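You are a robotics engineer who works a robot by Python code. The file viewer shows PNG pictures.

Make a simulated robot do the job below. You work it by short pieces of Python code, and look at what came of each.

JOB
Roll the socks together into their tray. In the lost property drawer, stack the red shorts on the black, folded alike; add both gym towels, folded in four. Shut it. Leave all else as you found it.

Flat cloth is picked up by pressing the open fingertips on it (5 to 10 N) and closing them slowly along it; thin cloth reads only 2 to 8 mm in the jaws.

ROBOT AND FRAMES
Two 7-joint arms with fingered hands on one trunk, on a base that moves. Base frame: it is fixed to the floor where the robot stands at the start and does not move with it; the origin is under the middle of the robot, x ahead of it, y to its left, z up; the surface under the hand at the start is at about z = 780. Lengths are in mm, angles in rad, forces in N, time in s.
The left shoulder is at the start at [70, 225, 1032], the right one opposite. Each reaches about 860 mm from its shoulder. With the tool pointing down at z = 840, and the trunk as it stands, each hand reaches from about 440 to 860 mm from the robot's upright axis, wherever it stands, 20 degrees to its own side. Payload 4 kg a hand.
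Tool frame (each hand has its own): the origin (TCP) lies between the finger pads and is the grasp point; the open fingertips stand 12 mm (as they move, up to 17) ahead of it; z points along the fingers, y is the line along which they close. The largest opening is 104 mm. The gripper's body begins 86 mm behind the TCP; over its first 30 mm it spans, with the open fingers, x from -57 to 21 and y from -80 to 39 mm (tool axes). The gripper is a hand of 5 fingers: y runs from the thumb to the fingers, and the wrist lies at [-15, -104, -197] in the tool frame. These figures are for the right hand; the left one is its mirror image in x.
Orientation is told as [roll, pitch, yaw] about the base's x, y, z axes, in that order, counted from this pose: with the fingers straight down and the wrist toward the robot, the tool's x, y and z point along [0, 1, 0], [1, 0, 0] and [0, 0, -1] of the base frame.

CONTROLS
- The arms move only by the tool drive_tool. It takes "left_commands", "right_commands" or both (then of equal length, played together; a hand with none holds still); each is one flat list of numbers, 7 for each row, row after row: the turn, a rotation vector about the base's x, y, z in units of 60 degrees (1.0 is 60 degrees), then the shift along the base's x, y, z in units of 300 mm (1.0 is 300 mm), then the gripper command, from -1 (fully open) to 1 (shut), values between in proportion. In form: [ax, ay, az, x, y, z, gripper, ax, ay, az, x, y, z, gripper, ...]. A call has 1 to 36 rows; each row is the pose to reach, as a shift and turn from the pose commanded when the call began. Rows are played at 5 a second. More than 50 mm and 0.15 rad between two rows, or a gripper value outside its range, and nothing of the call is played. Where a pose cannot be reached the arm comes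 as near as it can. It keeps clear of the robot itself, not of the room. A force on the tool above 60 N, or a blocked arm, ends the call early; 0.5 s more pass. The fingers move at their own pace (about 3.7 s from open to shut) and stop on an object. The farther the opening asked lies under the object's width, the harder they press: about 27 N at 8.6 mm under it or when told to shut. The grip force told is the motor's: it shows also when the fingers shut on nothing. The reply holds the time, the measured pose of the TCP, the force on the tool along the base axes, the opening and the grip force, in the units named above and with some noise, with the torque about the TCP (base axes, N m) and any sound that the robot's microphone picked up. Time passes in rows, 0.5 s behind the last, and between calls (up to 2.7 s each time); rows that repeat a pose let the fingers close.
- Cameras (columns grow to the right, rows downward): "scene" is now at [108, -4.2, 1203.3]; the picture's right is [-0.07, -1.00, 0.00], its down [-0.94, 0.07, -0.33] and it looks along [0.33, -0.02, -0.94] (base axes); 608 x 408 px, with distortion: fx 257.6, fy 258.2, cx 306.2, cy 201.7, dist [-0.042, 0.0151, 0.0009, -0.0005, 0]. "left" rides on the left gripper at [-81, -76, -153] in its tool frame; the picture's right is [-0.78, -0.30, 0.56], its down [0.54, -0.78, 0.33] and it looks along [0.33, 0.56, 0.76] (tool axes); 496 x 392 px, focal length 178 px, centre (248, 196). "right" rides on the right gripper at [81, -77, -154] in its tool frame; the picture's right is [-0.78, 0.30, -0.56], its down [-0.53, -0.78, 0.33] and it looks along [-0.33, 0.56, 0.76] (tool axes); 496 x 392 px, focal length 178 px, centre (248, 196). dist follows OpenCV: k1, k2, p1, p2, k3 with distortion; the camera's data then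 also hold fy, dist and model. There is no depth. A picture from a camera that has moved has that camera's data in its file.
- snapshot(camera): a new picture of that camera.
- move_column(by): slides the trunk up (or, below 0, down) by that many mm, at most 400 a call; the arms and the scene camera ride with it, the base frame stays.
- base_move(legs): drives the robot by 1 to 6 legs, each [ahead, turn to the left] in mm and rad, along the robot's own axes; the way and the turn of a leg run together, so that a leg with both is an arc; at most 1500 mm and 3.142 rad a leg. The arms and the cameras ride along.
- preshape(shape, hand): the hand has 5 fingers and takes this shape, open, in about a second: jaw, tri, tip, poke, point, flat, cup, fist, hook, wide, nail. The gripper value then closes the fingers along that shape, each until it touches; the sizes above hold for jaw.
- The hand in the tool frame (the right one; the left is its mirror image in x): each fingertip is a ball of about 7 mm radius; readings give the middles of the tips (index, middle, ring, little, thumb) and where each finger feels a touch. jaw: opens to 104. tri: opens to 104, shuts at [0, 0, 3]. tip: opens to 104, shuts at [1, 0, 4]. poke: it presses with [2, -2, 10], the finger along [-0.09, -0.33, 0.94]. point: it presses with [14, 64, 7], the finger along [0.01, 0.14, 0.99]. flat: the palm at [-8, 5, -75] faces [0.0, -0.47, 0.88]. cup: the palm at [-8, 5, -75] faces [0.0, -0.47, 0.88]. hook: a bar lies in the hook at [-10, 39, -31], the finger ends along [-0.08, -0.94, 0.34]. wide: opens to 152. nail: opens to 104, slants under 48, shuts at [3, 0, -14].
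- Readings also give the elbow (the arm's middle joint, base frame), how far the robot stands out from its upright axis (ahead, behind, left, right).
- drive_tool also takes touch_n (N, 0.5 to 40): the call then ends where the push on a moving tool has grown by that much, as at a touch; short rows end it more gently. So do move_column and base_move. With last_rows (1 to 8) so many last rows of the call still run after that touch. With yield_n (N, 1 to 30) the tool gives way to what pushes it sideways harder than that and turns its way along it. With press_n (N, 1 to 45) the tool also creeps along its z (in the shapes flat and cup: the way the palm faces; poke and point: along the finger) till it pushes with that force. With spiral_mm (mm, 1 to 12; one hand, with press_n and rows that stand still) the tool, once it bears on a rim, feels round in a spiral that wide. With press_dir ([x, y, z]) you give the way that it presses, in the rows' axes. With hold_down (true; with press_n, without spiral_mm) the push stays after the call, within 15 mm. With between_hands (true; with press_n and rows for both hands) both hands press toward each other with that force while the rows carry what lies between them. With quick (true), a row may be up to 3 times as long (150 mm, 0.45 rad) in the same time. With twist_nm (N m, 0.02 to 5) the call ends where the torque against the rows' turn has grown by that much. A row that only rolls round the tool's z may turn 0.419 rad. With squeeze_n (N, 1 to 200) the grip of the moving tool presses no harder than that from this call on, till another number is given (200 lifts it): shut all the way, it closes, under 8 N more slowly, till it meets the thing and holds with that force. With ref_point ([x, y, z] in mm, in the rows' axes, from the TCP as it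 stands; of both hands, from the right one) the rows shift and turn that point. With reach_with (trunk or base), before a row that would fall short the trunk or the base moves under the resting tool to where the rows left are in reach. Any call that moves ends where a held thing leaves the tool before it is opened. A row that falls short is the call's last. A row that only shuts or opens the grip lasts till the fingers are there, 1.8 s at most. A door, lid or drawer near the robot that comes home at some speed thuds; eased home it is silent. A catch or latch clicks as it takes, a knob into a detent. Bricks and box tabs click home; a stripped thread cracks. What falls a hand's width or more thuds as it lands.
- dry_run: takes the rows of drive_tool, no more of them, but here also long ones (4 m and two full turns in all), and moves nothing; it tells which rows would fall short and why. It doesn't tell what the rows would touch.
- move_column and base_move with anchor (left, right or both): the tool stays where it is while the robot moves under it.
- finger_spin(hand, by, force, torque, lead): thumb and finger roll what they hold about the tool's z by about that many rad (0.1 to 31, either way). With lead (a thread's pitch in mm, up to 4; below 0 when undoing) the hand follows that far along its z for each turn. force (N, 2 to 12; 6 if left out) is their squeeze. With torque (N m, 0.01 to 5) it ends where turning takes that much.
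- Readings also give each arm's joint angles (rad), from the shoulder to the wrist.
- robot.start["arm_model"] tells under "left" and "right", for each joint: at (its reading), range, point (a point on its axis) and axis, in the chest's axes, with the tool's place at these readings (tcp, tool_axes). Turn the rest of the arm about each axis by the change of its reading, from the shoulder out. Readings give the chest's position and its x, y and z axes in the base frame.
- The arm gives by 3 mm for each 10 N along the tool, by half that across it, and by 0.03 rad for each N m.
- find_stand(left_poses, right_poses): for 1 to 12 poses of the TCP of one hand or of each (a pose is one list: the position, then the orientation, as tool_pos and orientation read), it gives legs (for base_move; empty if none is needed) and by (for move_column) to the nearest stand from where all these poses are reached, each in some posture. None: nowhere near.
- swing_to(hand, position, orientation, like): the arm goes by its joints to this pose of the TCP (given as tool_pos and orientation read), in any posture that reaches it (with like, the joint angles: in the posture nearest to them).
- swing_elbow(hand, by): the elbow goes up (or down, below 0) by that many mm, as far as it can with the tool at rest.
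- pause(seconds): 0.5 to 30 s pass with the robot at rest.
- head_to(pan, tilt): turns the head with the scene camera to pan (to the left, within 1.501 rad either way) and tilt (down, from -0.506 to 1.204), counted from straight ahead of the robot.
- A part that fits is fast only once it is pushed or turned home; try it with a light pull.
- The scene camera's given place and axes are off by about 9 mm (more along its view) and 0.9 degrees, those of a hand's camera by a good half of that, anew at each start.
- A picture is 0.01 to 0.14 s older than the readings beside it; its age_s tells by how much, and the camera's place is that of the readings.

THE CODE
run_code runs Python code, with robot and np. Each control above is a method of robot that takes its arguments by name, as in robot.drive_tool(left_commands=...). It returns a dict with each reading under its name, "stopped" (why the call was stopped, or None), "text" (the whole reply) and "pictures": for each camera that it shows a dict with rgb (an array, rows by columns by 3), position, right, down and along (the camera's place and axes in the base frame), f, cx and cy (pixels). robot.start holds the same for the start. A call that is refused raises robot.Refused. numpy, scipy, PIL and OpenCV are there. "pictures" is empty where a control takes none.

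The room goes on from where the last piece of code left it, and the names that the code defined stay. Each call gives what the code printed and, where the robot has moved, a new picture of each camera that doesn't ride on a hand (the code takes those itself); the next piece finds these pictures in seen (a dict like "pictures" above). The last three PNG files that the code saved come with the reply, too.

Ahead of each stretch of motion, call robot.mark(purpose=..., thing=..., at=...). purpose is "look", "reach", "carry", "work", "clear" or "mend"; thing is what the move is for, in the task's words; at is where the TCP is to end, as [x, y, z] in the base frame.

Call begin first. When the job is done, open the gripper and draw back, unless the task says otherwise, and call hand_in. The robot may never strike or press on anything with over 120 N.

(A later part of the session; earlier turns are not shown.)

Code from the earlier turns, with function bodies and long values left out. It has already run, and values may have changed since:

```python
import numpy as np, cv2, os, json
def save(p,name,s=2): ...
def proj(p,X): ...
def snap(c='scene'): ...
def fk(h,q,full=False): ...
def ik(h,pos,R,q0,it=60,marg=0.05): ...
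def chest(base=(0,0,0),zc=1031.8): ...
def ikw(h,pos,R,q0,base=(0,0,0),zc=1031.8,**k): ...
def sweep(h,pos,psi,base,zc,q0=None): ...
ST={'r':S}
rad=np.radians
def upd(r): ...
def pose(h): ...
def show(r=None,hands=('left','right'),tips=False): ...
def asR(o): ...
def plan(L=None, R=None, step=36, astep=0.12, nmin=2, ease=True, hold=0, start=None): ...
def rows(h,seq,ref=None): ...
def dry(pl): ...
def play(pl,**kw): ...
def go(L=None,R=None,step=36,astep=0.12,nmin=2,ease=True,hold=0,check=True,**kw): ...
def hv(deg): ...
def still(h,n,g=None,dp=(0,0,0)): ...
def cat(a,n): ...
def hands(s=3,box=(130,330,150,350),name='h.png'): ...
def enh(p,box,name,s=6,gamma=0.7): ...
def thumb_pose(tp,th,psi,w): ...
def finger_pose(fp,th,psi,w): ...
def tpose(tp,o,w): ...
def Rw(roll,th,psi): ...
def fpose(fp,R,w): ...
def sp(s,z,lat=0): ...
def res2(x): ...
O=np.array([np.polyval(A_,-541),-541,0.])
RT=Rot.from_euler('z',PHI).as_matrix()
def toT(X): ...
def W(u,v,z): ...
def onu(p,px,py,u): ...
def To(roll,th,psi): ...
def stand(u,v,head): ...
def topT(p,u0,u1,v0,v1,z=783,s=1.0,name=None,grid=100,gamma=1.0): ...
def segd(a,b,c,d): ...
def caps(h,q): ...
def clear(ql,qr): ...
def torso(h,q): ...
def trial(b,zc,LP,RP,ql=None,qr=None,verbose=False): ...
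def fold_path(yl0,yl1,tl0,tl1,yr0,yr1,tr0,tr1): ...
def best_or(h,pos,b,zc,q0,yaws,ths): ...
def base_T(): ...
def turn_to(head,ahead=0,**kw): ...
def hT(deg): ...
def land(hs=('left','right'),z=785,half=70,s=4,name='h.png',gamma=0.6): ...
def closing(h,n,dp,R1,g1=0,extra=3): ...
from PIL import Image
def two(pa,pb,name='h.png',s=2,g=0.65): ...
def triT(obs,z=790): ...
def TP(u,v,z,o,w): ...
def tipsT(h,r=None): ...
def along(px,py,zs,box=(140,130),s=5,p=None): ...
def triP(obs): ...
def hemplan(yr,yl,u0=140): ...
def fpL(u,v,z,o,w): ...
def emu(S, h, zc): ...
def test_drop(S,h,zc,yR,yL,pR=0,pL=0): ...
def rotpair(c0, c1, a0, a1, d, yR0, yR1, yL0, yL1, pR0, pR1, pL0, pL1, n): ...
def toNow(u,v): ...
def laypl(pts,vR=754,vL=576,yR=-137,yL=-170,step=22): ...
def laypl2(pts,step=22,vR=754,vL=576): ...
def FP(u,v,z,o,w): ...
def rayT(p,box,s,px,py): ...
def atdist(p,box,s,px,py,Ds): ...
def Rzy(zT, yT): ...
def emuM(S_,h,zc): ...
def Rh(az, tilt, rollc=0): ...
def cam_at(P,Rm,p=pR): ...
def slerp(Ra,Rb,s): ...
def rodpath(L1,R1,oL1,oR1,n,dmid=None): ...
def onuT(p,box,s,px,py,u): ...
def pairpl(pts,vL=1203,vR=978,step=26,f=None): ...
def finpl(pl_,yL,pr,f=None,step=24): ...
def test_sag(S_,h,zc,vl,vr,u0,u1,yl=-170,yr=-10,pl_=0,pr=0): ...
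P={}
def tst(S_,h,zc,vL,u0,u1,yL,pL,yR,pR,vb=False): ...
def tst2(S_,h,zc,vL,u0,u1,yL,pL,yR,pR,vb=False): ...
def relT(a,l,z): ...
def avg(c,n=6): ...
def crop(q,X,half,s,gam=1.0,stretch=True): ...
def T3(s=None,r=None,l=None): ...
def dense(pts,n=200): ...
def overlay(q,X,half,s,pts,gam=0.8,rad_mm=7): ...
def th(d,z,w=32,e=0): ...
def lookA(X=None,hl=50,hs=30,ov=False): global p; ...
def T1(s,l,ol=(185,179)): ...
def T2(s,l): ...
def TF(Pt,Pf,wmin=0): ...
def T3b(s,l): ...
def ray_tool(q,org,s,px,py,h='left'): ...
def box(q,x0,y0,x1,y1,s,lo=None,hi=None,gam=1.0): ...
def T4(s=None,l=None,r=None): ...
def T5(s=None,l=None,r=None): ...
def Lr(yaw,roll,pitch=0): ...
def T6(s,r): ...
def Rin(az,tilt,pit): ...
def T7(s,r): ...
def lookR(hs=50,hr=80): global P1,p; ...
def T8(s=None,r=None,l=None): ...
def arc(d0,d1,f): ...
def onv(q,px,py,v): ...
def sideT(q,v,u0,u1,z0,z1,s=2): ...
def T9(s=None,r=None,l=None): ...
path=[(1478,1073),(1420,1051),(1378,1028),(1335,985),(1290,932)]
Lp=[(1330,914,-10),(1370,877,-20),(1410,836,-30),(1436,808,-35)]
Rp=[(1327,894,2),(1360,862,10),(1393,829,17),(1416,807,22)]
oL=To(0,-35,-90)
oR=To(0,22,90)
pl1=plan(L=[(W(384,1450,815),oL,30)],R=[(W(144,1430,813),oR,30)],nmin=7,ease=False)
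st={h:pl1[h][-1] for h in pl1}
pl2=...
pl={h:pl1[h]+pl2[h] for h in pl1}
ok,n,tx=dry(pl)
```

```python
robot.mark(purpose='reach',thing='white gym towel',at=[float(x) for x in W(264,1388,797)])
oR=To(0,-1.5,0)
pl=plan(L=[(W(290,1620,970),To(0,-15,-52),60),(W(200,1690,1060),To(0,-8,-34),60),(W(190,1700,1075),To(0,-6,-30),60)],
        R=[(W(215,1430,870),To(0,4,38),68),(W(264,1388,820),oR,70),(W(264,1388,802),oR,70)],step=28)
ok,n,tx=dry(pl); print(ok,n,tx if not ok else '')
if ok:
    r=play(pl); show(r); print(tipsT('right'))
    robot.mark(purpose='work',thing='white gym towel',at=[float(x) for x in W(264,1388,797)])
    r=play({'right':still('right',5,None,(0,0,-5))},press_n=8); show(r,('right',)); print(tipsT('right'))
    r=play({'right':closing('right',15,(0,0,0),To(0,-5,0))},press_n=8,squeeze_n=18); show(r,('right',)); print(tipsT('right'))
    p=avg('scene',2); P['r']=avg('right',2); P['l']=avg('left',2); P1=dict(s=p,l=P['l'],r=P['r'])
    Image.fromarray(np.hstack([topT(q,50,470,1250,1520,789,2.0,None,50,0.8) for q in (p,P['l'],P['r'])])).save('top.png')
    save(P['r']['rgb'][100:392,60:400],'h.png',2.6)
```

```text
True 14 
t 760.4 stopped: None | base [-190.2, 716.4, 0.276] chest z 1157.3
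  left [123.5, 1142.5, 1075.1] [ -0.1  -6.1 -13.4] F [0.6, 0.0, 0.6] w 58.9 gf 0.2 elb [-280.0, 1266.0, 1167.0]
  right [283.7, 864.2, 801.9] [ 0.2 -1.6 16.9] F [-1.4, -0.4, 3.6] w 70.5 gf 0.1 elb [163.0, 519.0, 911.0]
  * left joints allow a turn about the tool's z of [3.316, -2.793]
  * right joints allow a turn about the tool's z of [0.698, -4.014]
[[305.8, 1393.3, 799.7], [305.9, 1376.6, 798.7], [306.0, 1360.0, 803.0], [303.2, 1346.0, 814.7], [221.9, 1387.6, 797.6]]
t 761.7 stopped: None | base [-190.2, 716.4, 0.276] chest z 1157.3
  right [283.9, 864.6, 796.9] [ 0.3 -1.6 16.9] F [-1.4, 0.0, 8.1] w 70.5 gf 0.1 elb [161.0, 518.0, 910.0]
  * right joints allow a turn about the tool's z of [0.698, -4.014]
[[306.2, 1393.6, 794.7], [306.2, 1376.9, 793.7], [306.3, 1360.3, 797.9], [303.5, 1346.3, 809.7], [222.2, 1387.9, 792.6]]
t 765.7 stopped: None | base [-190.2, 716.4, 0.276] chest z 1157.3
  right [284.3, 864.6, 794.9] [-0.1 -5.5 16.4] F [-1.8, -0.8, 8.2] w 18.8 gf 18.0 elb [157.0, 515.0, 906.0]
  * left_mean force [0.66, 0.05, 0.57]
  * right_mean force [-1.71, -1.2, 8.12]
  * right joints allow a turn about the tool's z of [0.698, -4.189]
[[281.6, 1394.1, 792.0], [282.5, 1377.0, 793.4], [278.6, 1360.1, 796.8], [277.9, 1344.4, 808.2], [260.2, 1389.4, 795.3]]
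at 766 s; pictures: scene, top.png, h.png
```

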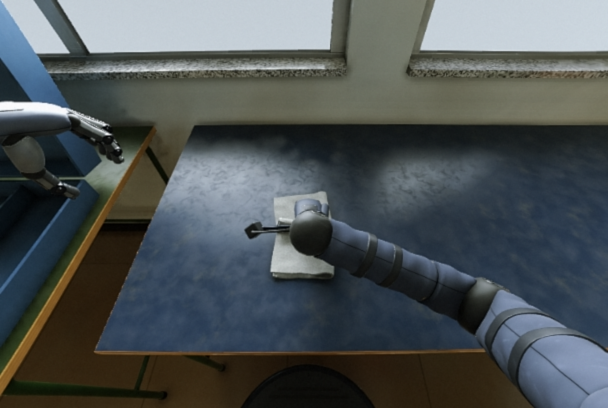

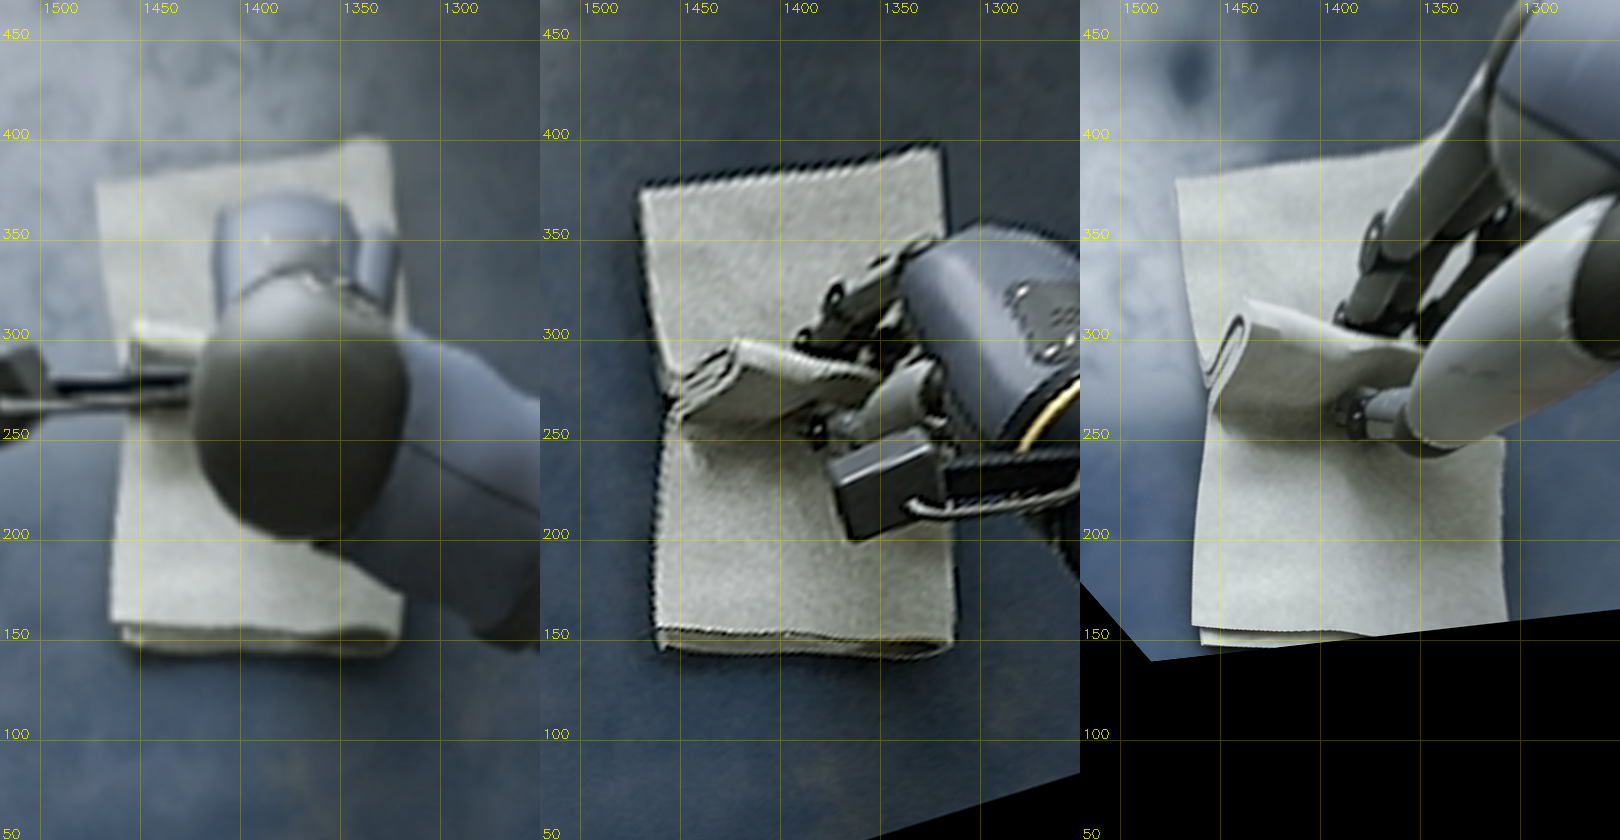

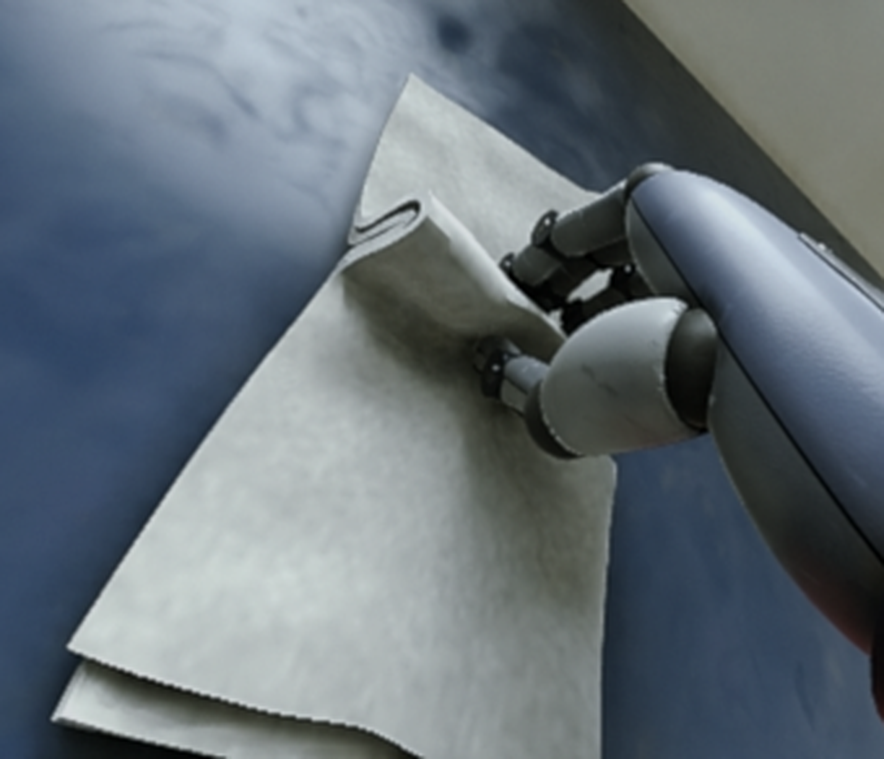

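```python
robot.mark(purpose='carry',thing='white gym towel',at=[float(x) for x in W(-328,420,660)])
r=go(R=[(W(266,1388,850),None,None),(W(266,1380,975),To(0,-8,0),None)],step=20); show(r,('right',)); print(r['right_fingertips'])
p=avg('scene',2); P['r']=avg('right',2); P['l']=avg('left',2); P1=dict(s=p,l=P['l'],r=P['r'])
save(np.hstack([P['l']['rgb'],P['r']['rgb']]),'h.png',1.7)
Image.fromarray(crop(P['l'],W(266,1380,920),80,6,0.8)).save('z.png')
```

```text
t 768.4 stopped: None | base [-190.2, 716.4, 0.276] chest z 1158.6
  right [287.8, 856.6, 971.3] [-0.1 -7.4 16.4] F [1.1, -0.5, -1.0] w 14.2 gf 18.1 elb [234.0, 541.0, 1005.0]
  * right joints allow a turn about the tool's z of [1.571, -4.189]
[[6.2, 16.8, 4.5], [-11.0, 17.2, 3.3], [-28.4, 10.9, 1.2], [-43.2, 13.1, -12.2], [1.4, -4.5, -0.6]]
crop origin (271, 23) scale 6
at 770 s; pictures: scene, h.png, z.png
```

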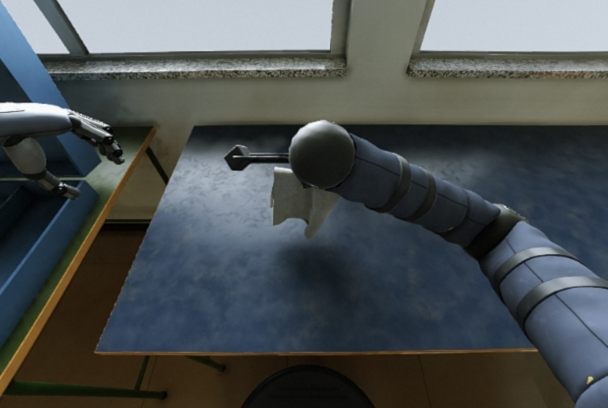

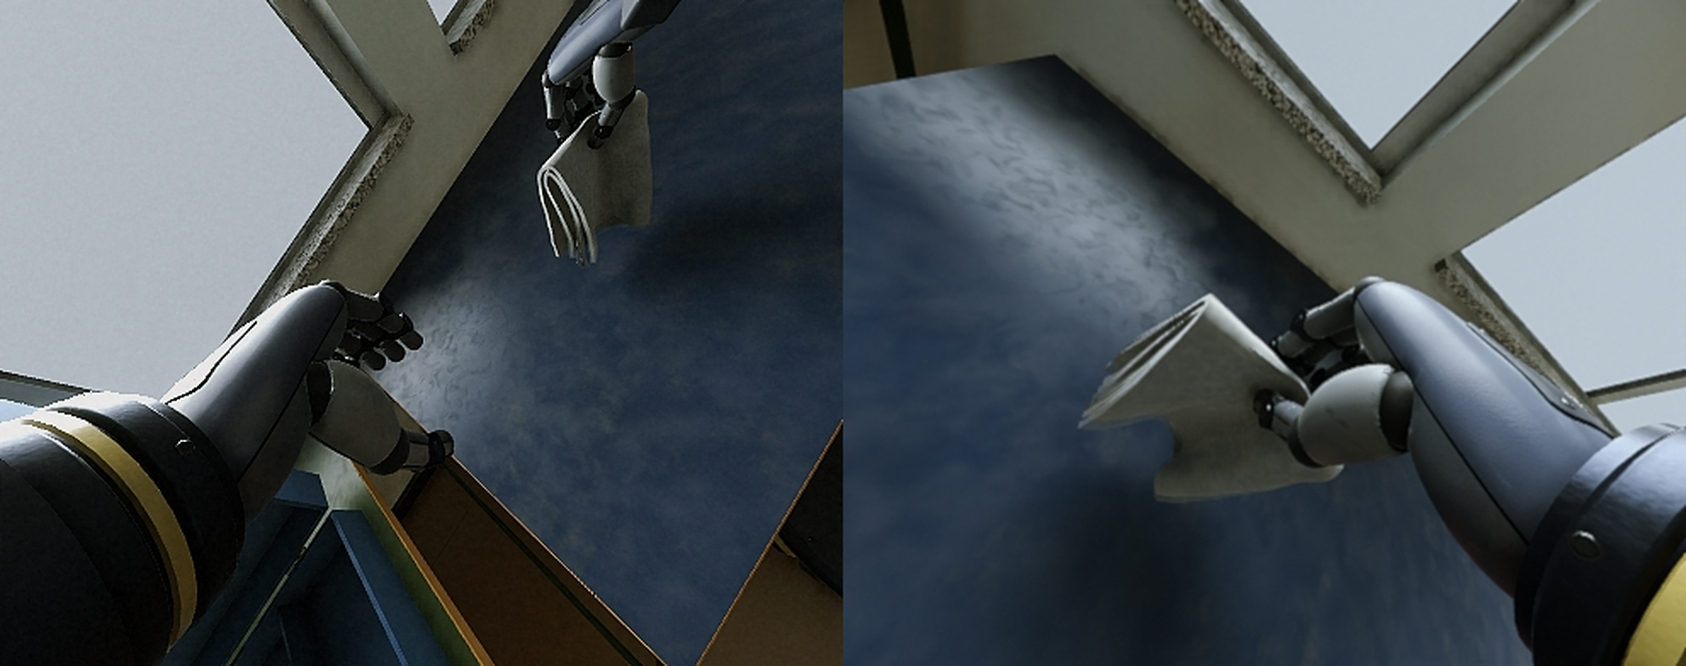

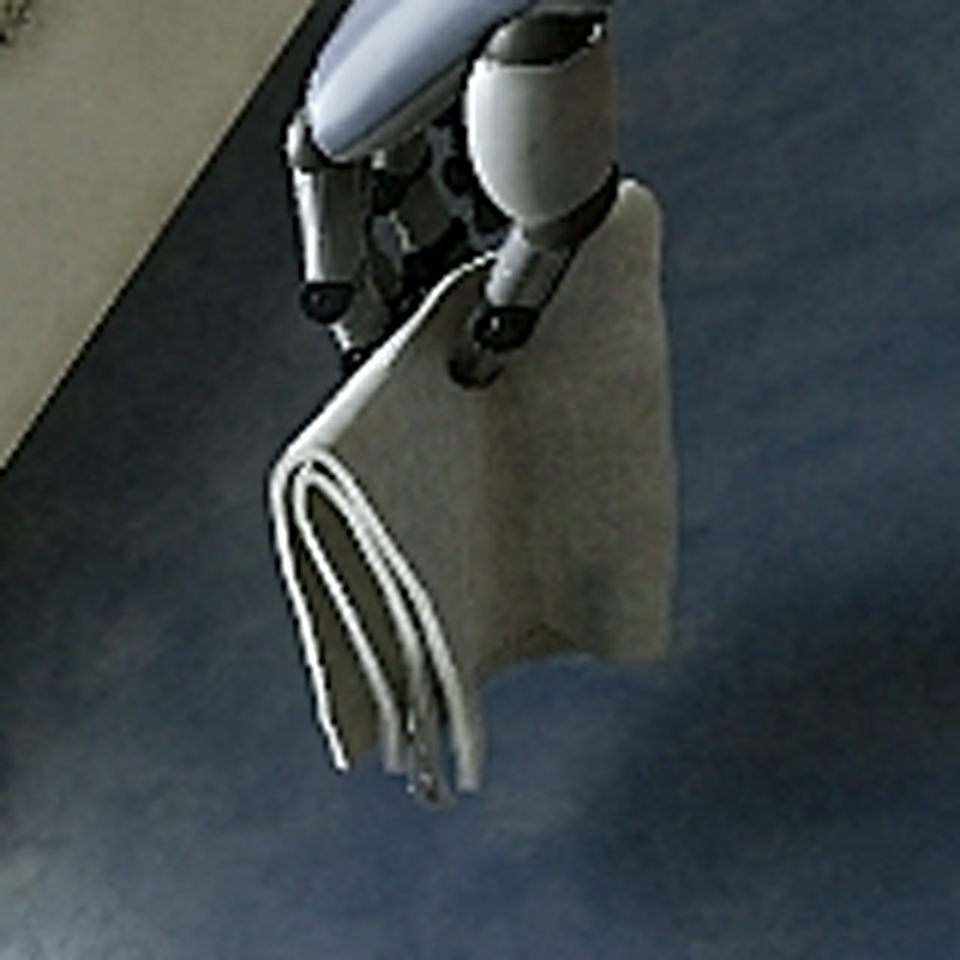

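```python
def TA(s=None,r=None,l=None):
    obs=[]
    if s: obs.append((P1['s'],(0,0),1,(s[0]+.5,s[1]+.5)))
    if r: obs.append((P1['r'],(0,0),1.7,(r[0]-843-2,r[1]+3)))
    if l: obs.append((P1['l'],(271,23),6,(l[0]-2,l[1]+18)))
    return triP(obs)
print(toT(pose('right')[0]))
print('left corner near layer',TA(r=(1078,428),l=(472,788)),'far layer',TA(r=(1112,366),l=(343,768)))
print('right corner',TA(r=(1156,497),l=(665,655)),TA(s=(308,238),l=(665,655)),TA(s=(308,238),r=(1156,497)))
print('notch',TA(r=(1173,432),l=(550,640)),TA(s=(298,217),l=(550,640)))
print('ridge ends',TA(r=(1210,294),l=(300,455)),TA(r=(1342,472),l=(640,185)))
Image.fromarray(crop(P1['s'],W(266,1380,920),45,10,0.8)).save('z.png')
```

```text
[ 265.44867552 1379.2915094   971.3       ]
left corner near layer (array([ 239.9, 1459.7,  847.9]), [2.7, 2.7]) far layer (array([ 291.8, 1464. ,  849.1]), [1.4, 1.4])
right corner (array([ 218.7, 1374.8,  820.5]), [0.0, 0.0]) (array([ 219.5, 1378.6,  829.1]), [4.0, 4.0]) (array([ 217., 1379.,  839.]), [1.7, 1.7])
notch (array([ 260. , 1387.4,  838.1]), [7.2, 7.2]) (array([ 247.3, 1401.8,  866.4]), [8.0, 8.0])
ridge ends (array([ 278.3, 1445.4,  997.6]), [4.1, 4.1]) (array([ 263.3, 1278.7,  937.1]), [0.8, 0.8])
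crop origin (261, 153) scale 10
at 770 s; pictures: z.png
```

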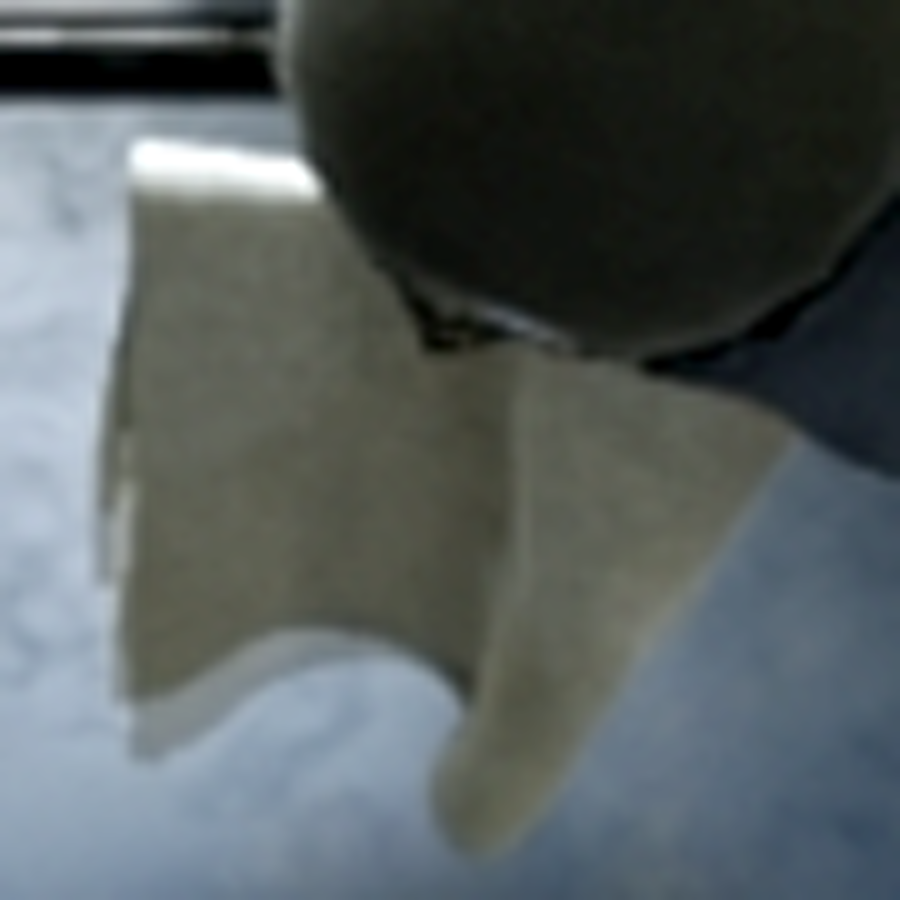

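```python
X=W(266,1380,920)
pts=[(312,1378,830),(290,1378,830),(270,1378,830),(240,1370,830),(300,1330,850)]
Image.fromarray(np.hstack([overlay(P1['l'],X,70,6,pts,0.7,4),overlay(P1['r'],X,105,4,pts,0.7,4)])).save('z.png')
for S_,zc in (((-235,1060),1020),((-235,1060),990)):
    f=emuM(S_,-90,zc)
    A1=[f(-328,240,790,To(0,-8,-90),0),f(-328,310,745,To(0,-12,-90),0),f(-328,430,660,To(0,-30,-90),0)]
    A2=[f(-328,450,790,To(0,-8,-90),0),f(-328,380,745,To(0,0,-90),0),f(-328,265,660,To(0,10,-90),0)]
    print(S_,zc,dry(plan(R=A1,step=40)),dry(plan(R=A2,step=40)))
```

```text
crop origin (281, 33) scale 6
crop origin (119, 141) scale 4
(-235, 1060) 1020 (True, 25, ['every row is in reach']) (False, 12, ['right hand would fall short: row 11, 12 (row 11: the arm is stretched; short by 18.0 mm and 0.017 rad; no clear posture reaches the last pose from here; it does with the base 100.0 mm ahead and 0.0 to the left; with reach_with the robot looks for a place from which the rows are in reach)'])
(-235, 1060) 990 (True, 25, ['every row is in reach']) (False, 11, ['right hand would fall short: row 10, 11 (row 10: the arm is stretched; short by 12.0 mm and 0.017 rad; no clear posture reaches the last pose from here; it does with the base 100.0 mm ahead and 0.0 to the left; it does with the tool turned by [0.14, -0.506, 0.0] rad about the base axes; with reach_with the robot looks for a place from which the rows are in reach)'])
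at 772 s; pictures: scene, z.png
```

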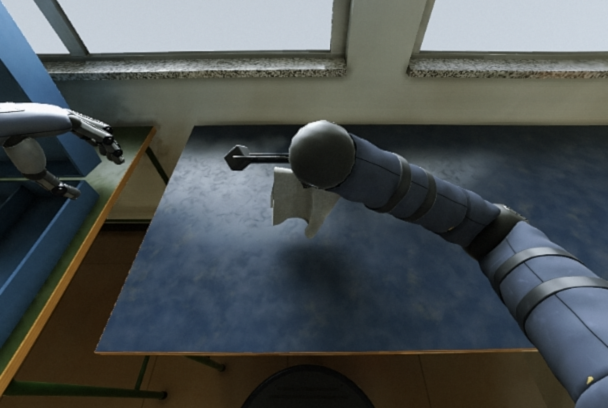

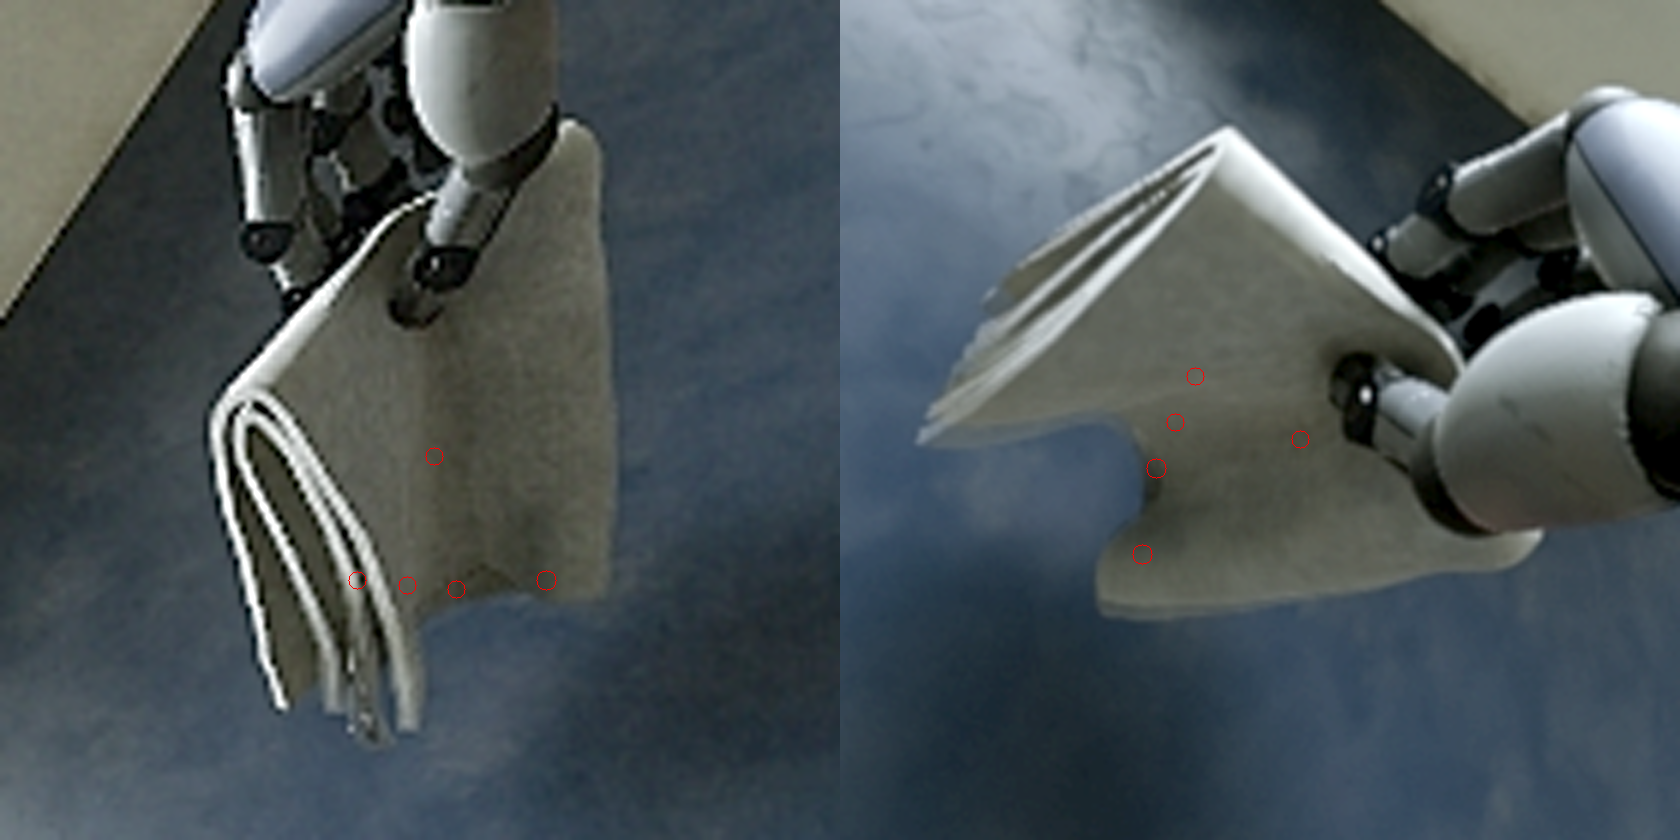

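```python
bu,bv,bh=base_T()
r=upd(robot.base_move(legs=[[0,float(rad(-90-bh))],[float(bv-1028),0]])); print(base_T(),r['stopped']); show(r)
print(toT(pose('left')[0]),toT(pose('right')[0]))
if not r['stopped']:
    pl=plan(R=[(W(-326,462,975),To(-12,-4,-90),None)],step=24); ok,n,tx=dry(pl); print(ok,n,tx if not ok else '')
    if ok:
        r=play(pl)
        r=upd(robot.move_column(by=-145)); show(r)
p=avg('scene',1); save(p['rgb'],'raw.png',2)
```

```text
(np.float64(-230.7), np.float64(1029.6), np.float64(-89.7)) None
t 778.1 stopped: None | base [-87.6, 379.6, -1.276] chest z 1158.6
  left [351.2, 78.2, 1074.4] [-1.00e-01 -6.00e+00 -1.02e+02] F [-0.5, -2.0, -0.4] w 58.9 gf 0.1 elb [464.0, 486.0, 1168.0]
  right [70.0, -93.3, 970.9] [ -0.1  -7.4 -72. ] F [-0.1, 1.4, -0.8] w 12.8 gf 18.5 elb [-247.0, -47.0, 1005.0]
[ 103.59822867  615.26889661 1074.4       ] [-214.9027216   531.34729822  970.9       ]
True 7 
t 782.8 stopped: None | base [-87.6, 379.7, -1.276] chest z 1013.2
  left [350.7, 79.0, 930.9] [-1.00e-01 -6.10e+00 -1.02e+02] F [-0.7, 1.1, 0.5] w 58.9 gf 0.1 elb [464.0, 486.0, 1024.0]
  right [-17.0, -190.5, 831.9] [-11.7  -4.  -72.6] F [0.2, 1.5, 1.0] w 11.0 gf 18.4 elb [-311.0, -62.0, 893.0]
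at 783 s; pictures: scene, raw.png
```

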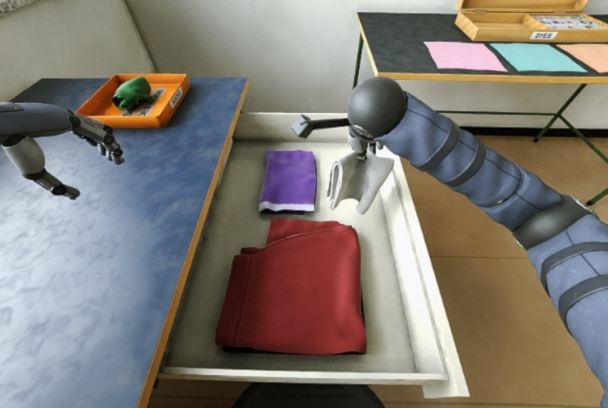

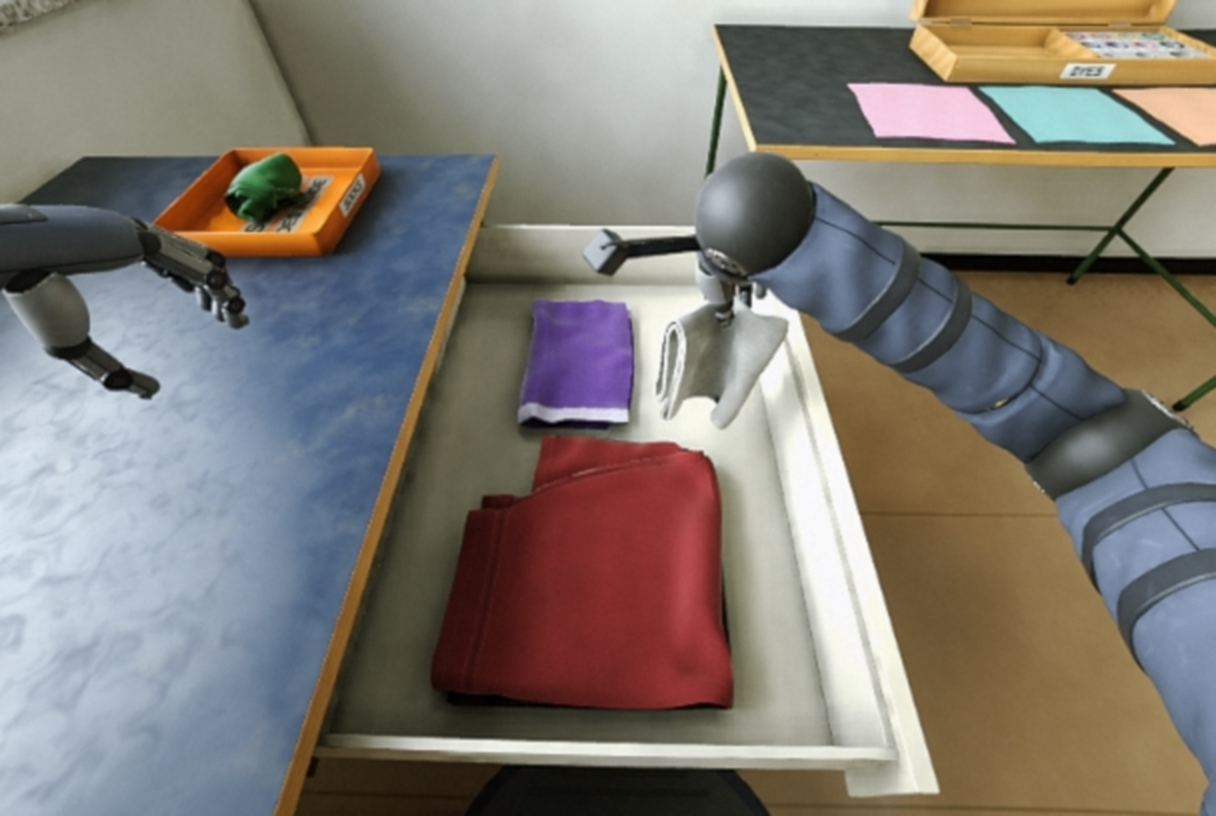

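```python
P['r']=avg('right',2); P['l']=avg('left',2); P1=dict(s=p,l=P['l'],r=P['r'])
X=pose('right')[0]+[0,0,-55]
Image.fromarray(np.hstack([crop(p,X,50,7,1.2),crop(P['l'],X,50,7,1.0),crop(P['r'],X,116,3,1.0)[:700] if False else cv2.resize(crop(P['r'],X,116,3,1.0),(700,700))])).save('z.png')
Image.fromarray(np.hstack([topT(q,-480,30,150,600,635,1.3,None,50,0.9) for q in (p,P['r'])])).save('top.png')
print(toT(pose('right')[0]),ST['r']['right_fingertips'])
```

```text
crop origin (305, 125) scale 7
crop origin (298, 14) scale 7
crop origin (99, 124) scale 3
[-326.06609403  463.08644098  831.9       ] [[7.1, 13.1, 4.3], [-10.6, 15.9, 4.6], [-26.9, 9.8, 1.4], [-42.6, 10.2, -11.8], [-3.1, -4.6, -0.3]]
at 783 s; pictures: top.png
```

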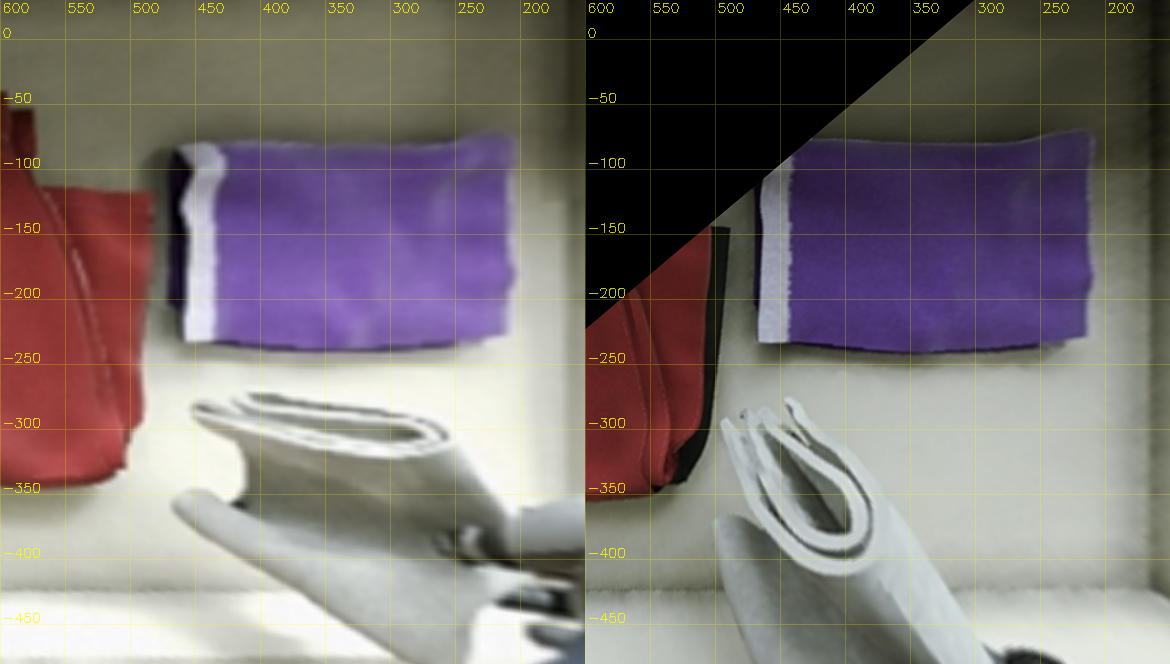

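```python
Image.fromarray(np.hstack([cv2.resize(x,(560,560)) for x in (crop(p,X,50,7,1.3),crop(P['l'],X,50,7,1.0),crop(P['r'],X,116,3,1.0))])).save('z.png')
```

```text
crop origin (305, 125) scale 7
crop origin (298, 14) scale 7
crop origin (99, 124) scale 3
at 783 s; pictures: z.png
```

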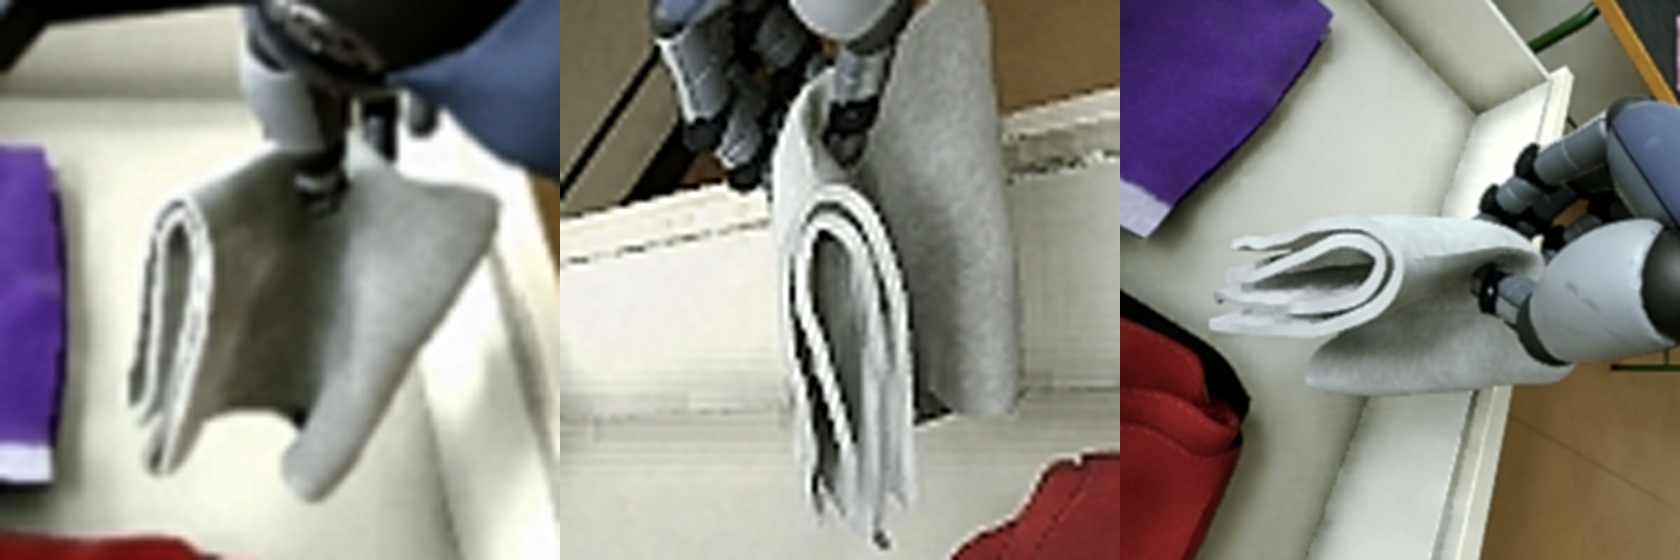

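```python
path=[(447,786,-10,-3),(405,757,-8,0),(355,718,-6,3),(308,680,-3,6),(280,661,0,8)]
pl=plan(R=[(W(-326,v,z),To(ro,t,-90),None) for v,z,ro,t in path],step=14); ok,n,tx=dry(pl); print(ok,n,tx if not ok else '')
if ok:
    r=play(pl); show(r,('right',)); print(tipsT('right'))
    p=avg('scene',2); P['r']=avg('right',2); P['l']=avg('left',2); P1=dict(s=p,l=P['l'],r=P['r'])
    X=W(-326,340,650)
    Image.fromarray(np.hstack([cv2.resize(x,(560,560)) for x in (crop(p,X,50,7,1.3),crop(P['l'],X,50,7,1.0),crop(P['r'],X,150,3,1.0))])).save('z.png')
```

```text
True 20 
t 787.6 stopped: None | base [-87.6, 379.7, -1.276] chest z 1013.5
  right [35.0, -366.1, 659.2] [ -0.2   7.9 -73.3] F [0.3, 2.6, 1.9] w 9.9 gf 17.8 elb [-190.0, -52.0, 897.0]
  * right joints allow a turn about the tool's z of [0.349, -0.524]
[[-319.4, 267.6, 653.1], [-337.5, 266.1, 653.5], [-352.9, 271.2, 658.5], [-369.0, 268.1, 669.7], [-329.1, 286.2, 658.5]]
crop origin (295, 126) scale 7
crop origin (269, 54) scale 7
crop origin (67, 143) scale 3
at 788 s; pictures: scene, z.png
```

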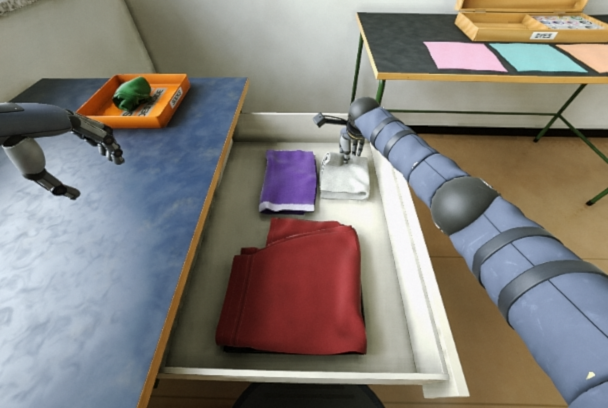

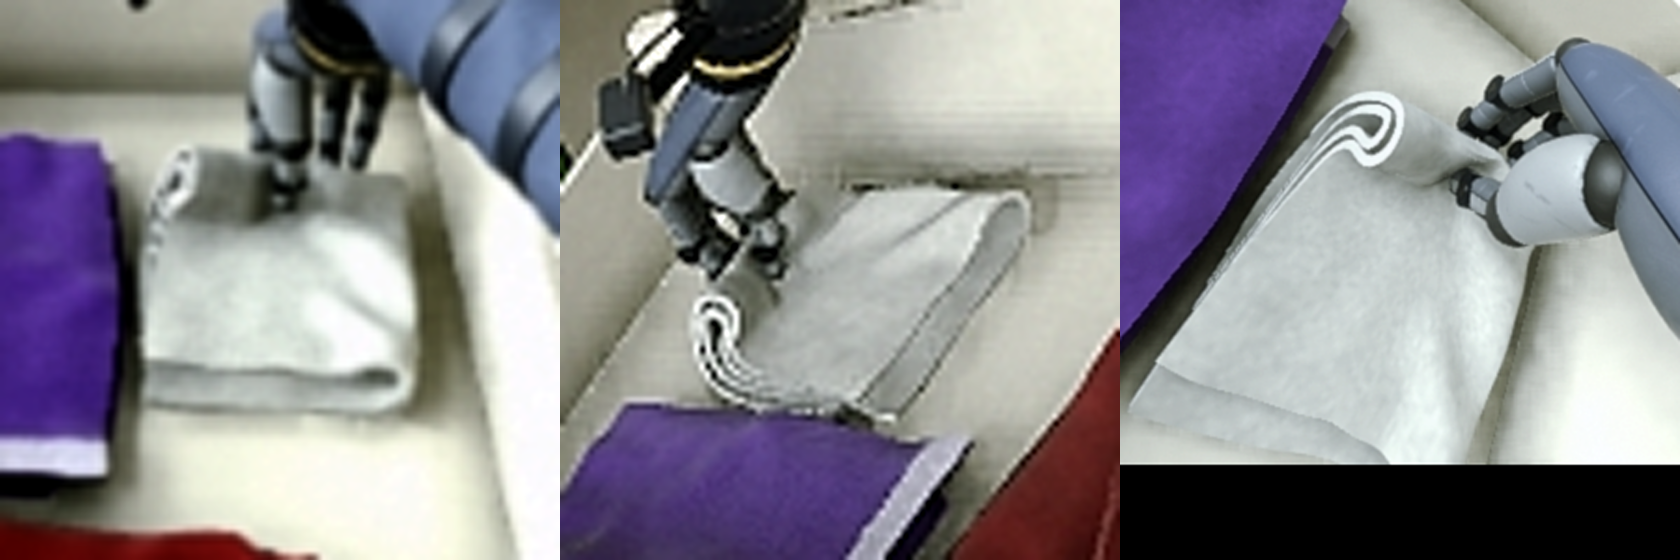

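```python
robot.mark(purpose='clear',thing='white gym towel',at=[float(x) for x in W(-400,400,830)])
pl1=plan(R=[(W(-326,259,667),To(0,-2,-90),32)],nmin=7,ease=False)
st={h:pl1[h][-1] for h in pl1}
pl2=plan(R=[(W(-326,255,700),To(0,-8,-90),40),(W(-335,275,765),To(0,-12,-88),46),(W(-385,360,825),To(0,-20,-75),50)],step=20,start=st)
pl={h:pl1[h]+pl2[h] for h in pl1}; ok,n,tx=dry(pl); print(ok,n,tx if not ok else '')
if ok:
    r=play(pl); show(r,('right',))
    p=avg('scene',2); P['r']=avg('right',2); P['l']=avg('left',2); P1=dict(s=p,l=P['l'],r=P['r'])
    X=W(-326,330,650)
    Image.fromarray(np.hstack([cv2.resize(x,(560,560)) for x in (crop(p,X,50,7,1.3),crop(P['l'],X,50,7,1.0),crop(P['r'],X,90,3,1.0))])).save('z.png')
    Image.fromarray(np.hstack([topT(q,-480,30,150,600,648,1.3,None,50,1.2) for q in (p,P['r'])])).save('top.png')
```

```text
True 20 
t 792.2 stopped: None | base [-87.6, 379.7, -1.276] chest z 1012.7
  right [-44.1, -306.0, 825.7] [ -0.2 -19.8 -58.3] F [-0.1, -0.1, 0.3] w 47.6 gf 0.0 elb [-405.0, -33.0, 885.0]
  * right joints allow a turn about the tool's z of [2.618, -3.142]
crop origin (295, 123) scale 7
crop origin (266, 54) scale 7
crop origin (69, 158) scale 3
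at 792 s; pictures: scene, z.png, top.png
```

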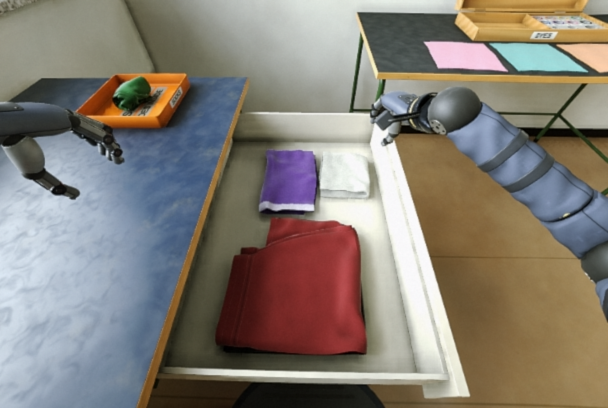

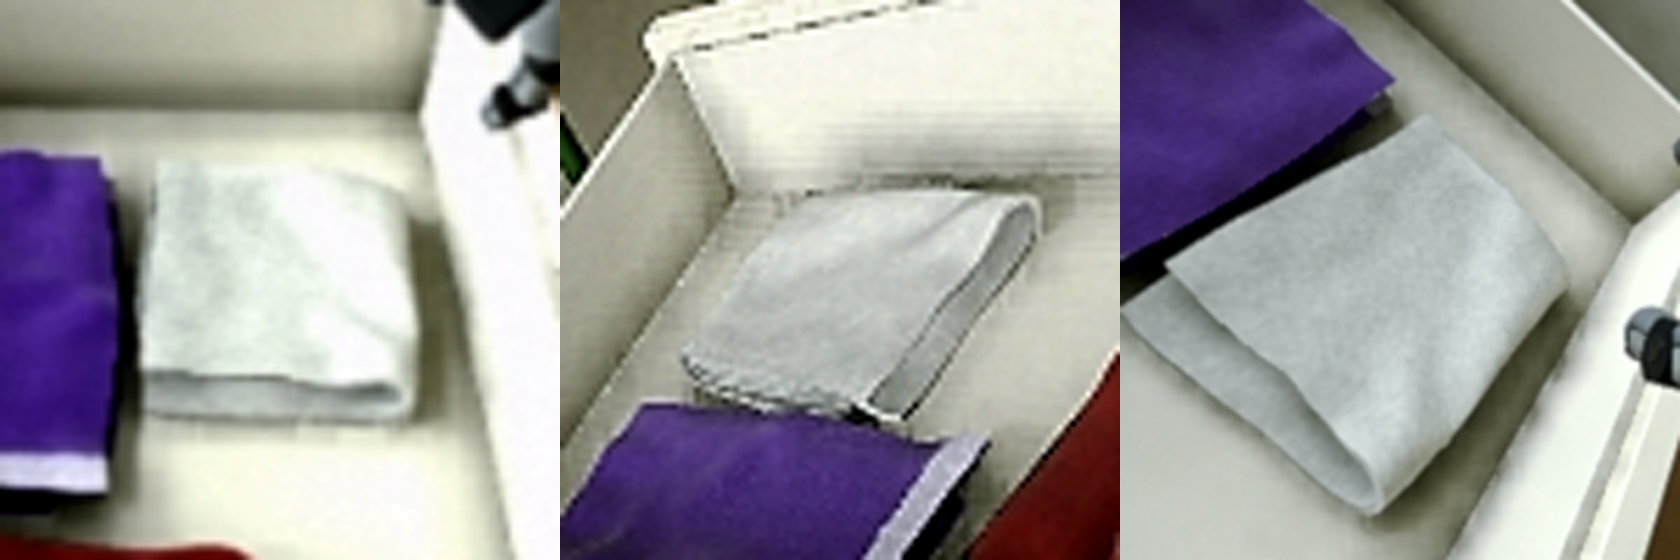

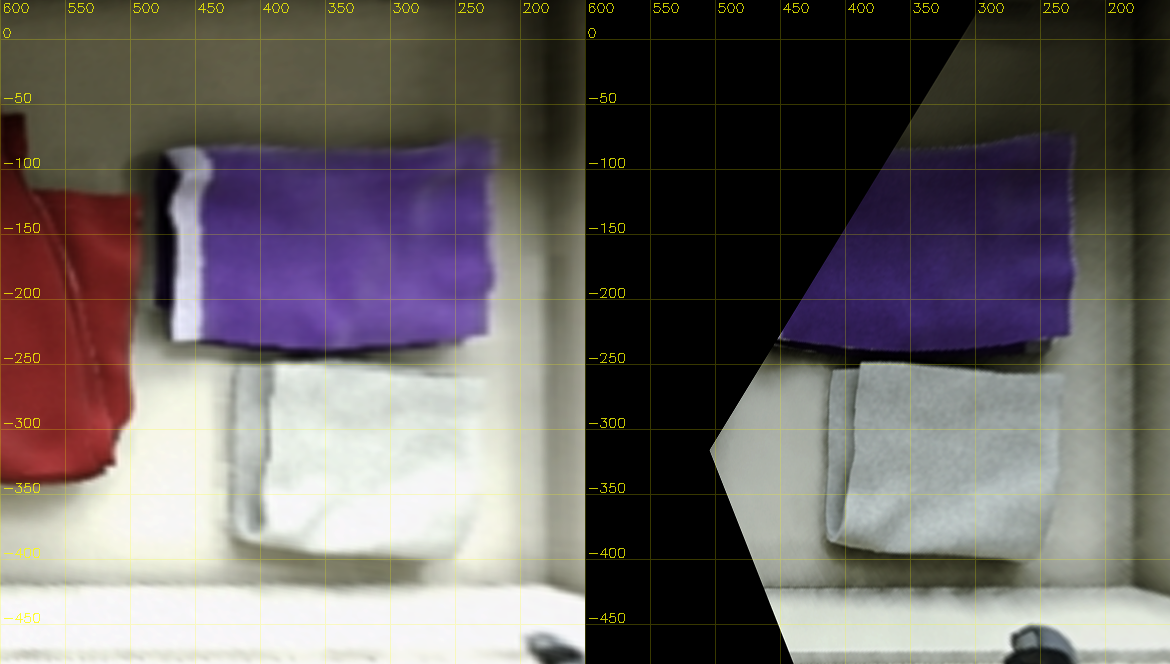

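```python
p=avg('scene',6); P['r']=avg('right',6); P['l']=avg('left',8); P1=dict(s=p,l=P['l'],r=P['r'])
a=crop(P['l'],W(-262,335,640),22,20,1.3); b=crop(p,W(-275,350,640),22,20,1.6)
Image.fromarray(np.hstack([a,b])).save('z.png')
def sideU(q,u,v0,v1,z0,z1,s=4,gam=1.3):
    vs=np.arange(v0,v1,1/s); zs=np.arange(z1,z0,-1/s); Z,V=np.meshgrid(zs,vs,indexing='ij')
    X=np.stack([np.full_like(V,u),V,Z],-1)@RT.T+O; uv=proj(q,X).astype(np.float32); im=cv2.remap(q['rgb'],uv[...,0],uv[...,1],cv2.INTER_CUBIC)
    im=(255*(im/255.)**gam).astype(np.uint8)
    for x in range(int(np.ceil(v0/20))*20,v1,20): cv2.line(im,(int((x-v0)*s),0),(int((x-v0)*s),12),(255,0,0),1); cv2.putText(im,str(x),(int((x-v0)*s)+2,22),0,0.45,(255,0,0),1)
    for z in range(int(np.ceil(z0/20))*20,z1,20): cv2.line(im,(0,int((z1-z)*s)),(12,int((z1-z)*s)),(255,0,0),1); cv2.putText(im,str(z),(14,int((z1-z)*s)),0,0.45,(255,0,0),1)
    return im
Image.fromarray(sideU(P['l'],-254,200,460,600,700,5)).save('z2.png'); print(toT(np.array(P['l']['position'])),toT(np.array(P['r']['position'])))
```

```text
crop origin (286, 99) scale 20
crop origin (306, 158) scale 20
[  73.66990207  745.55452139 1085.41903358] [-335.47265529  495.64158769  944.69797126]
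at 792 s; pictures: z.png, z2.png
```

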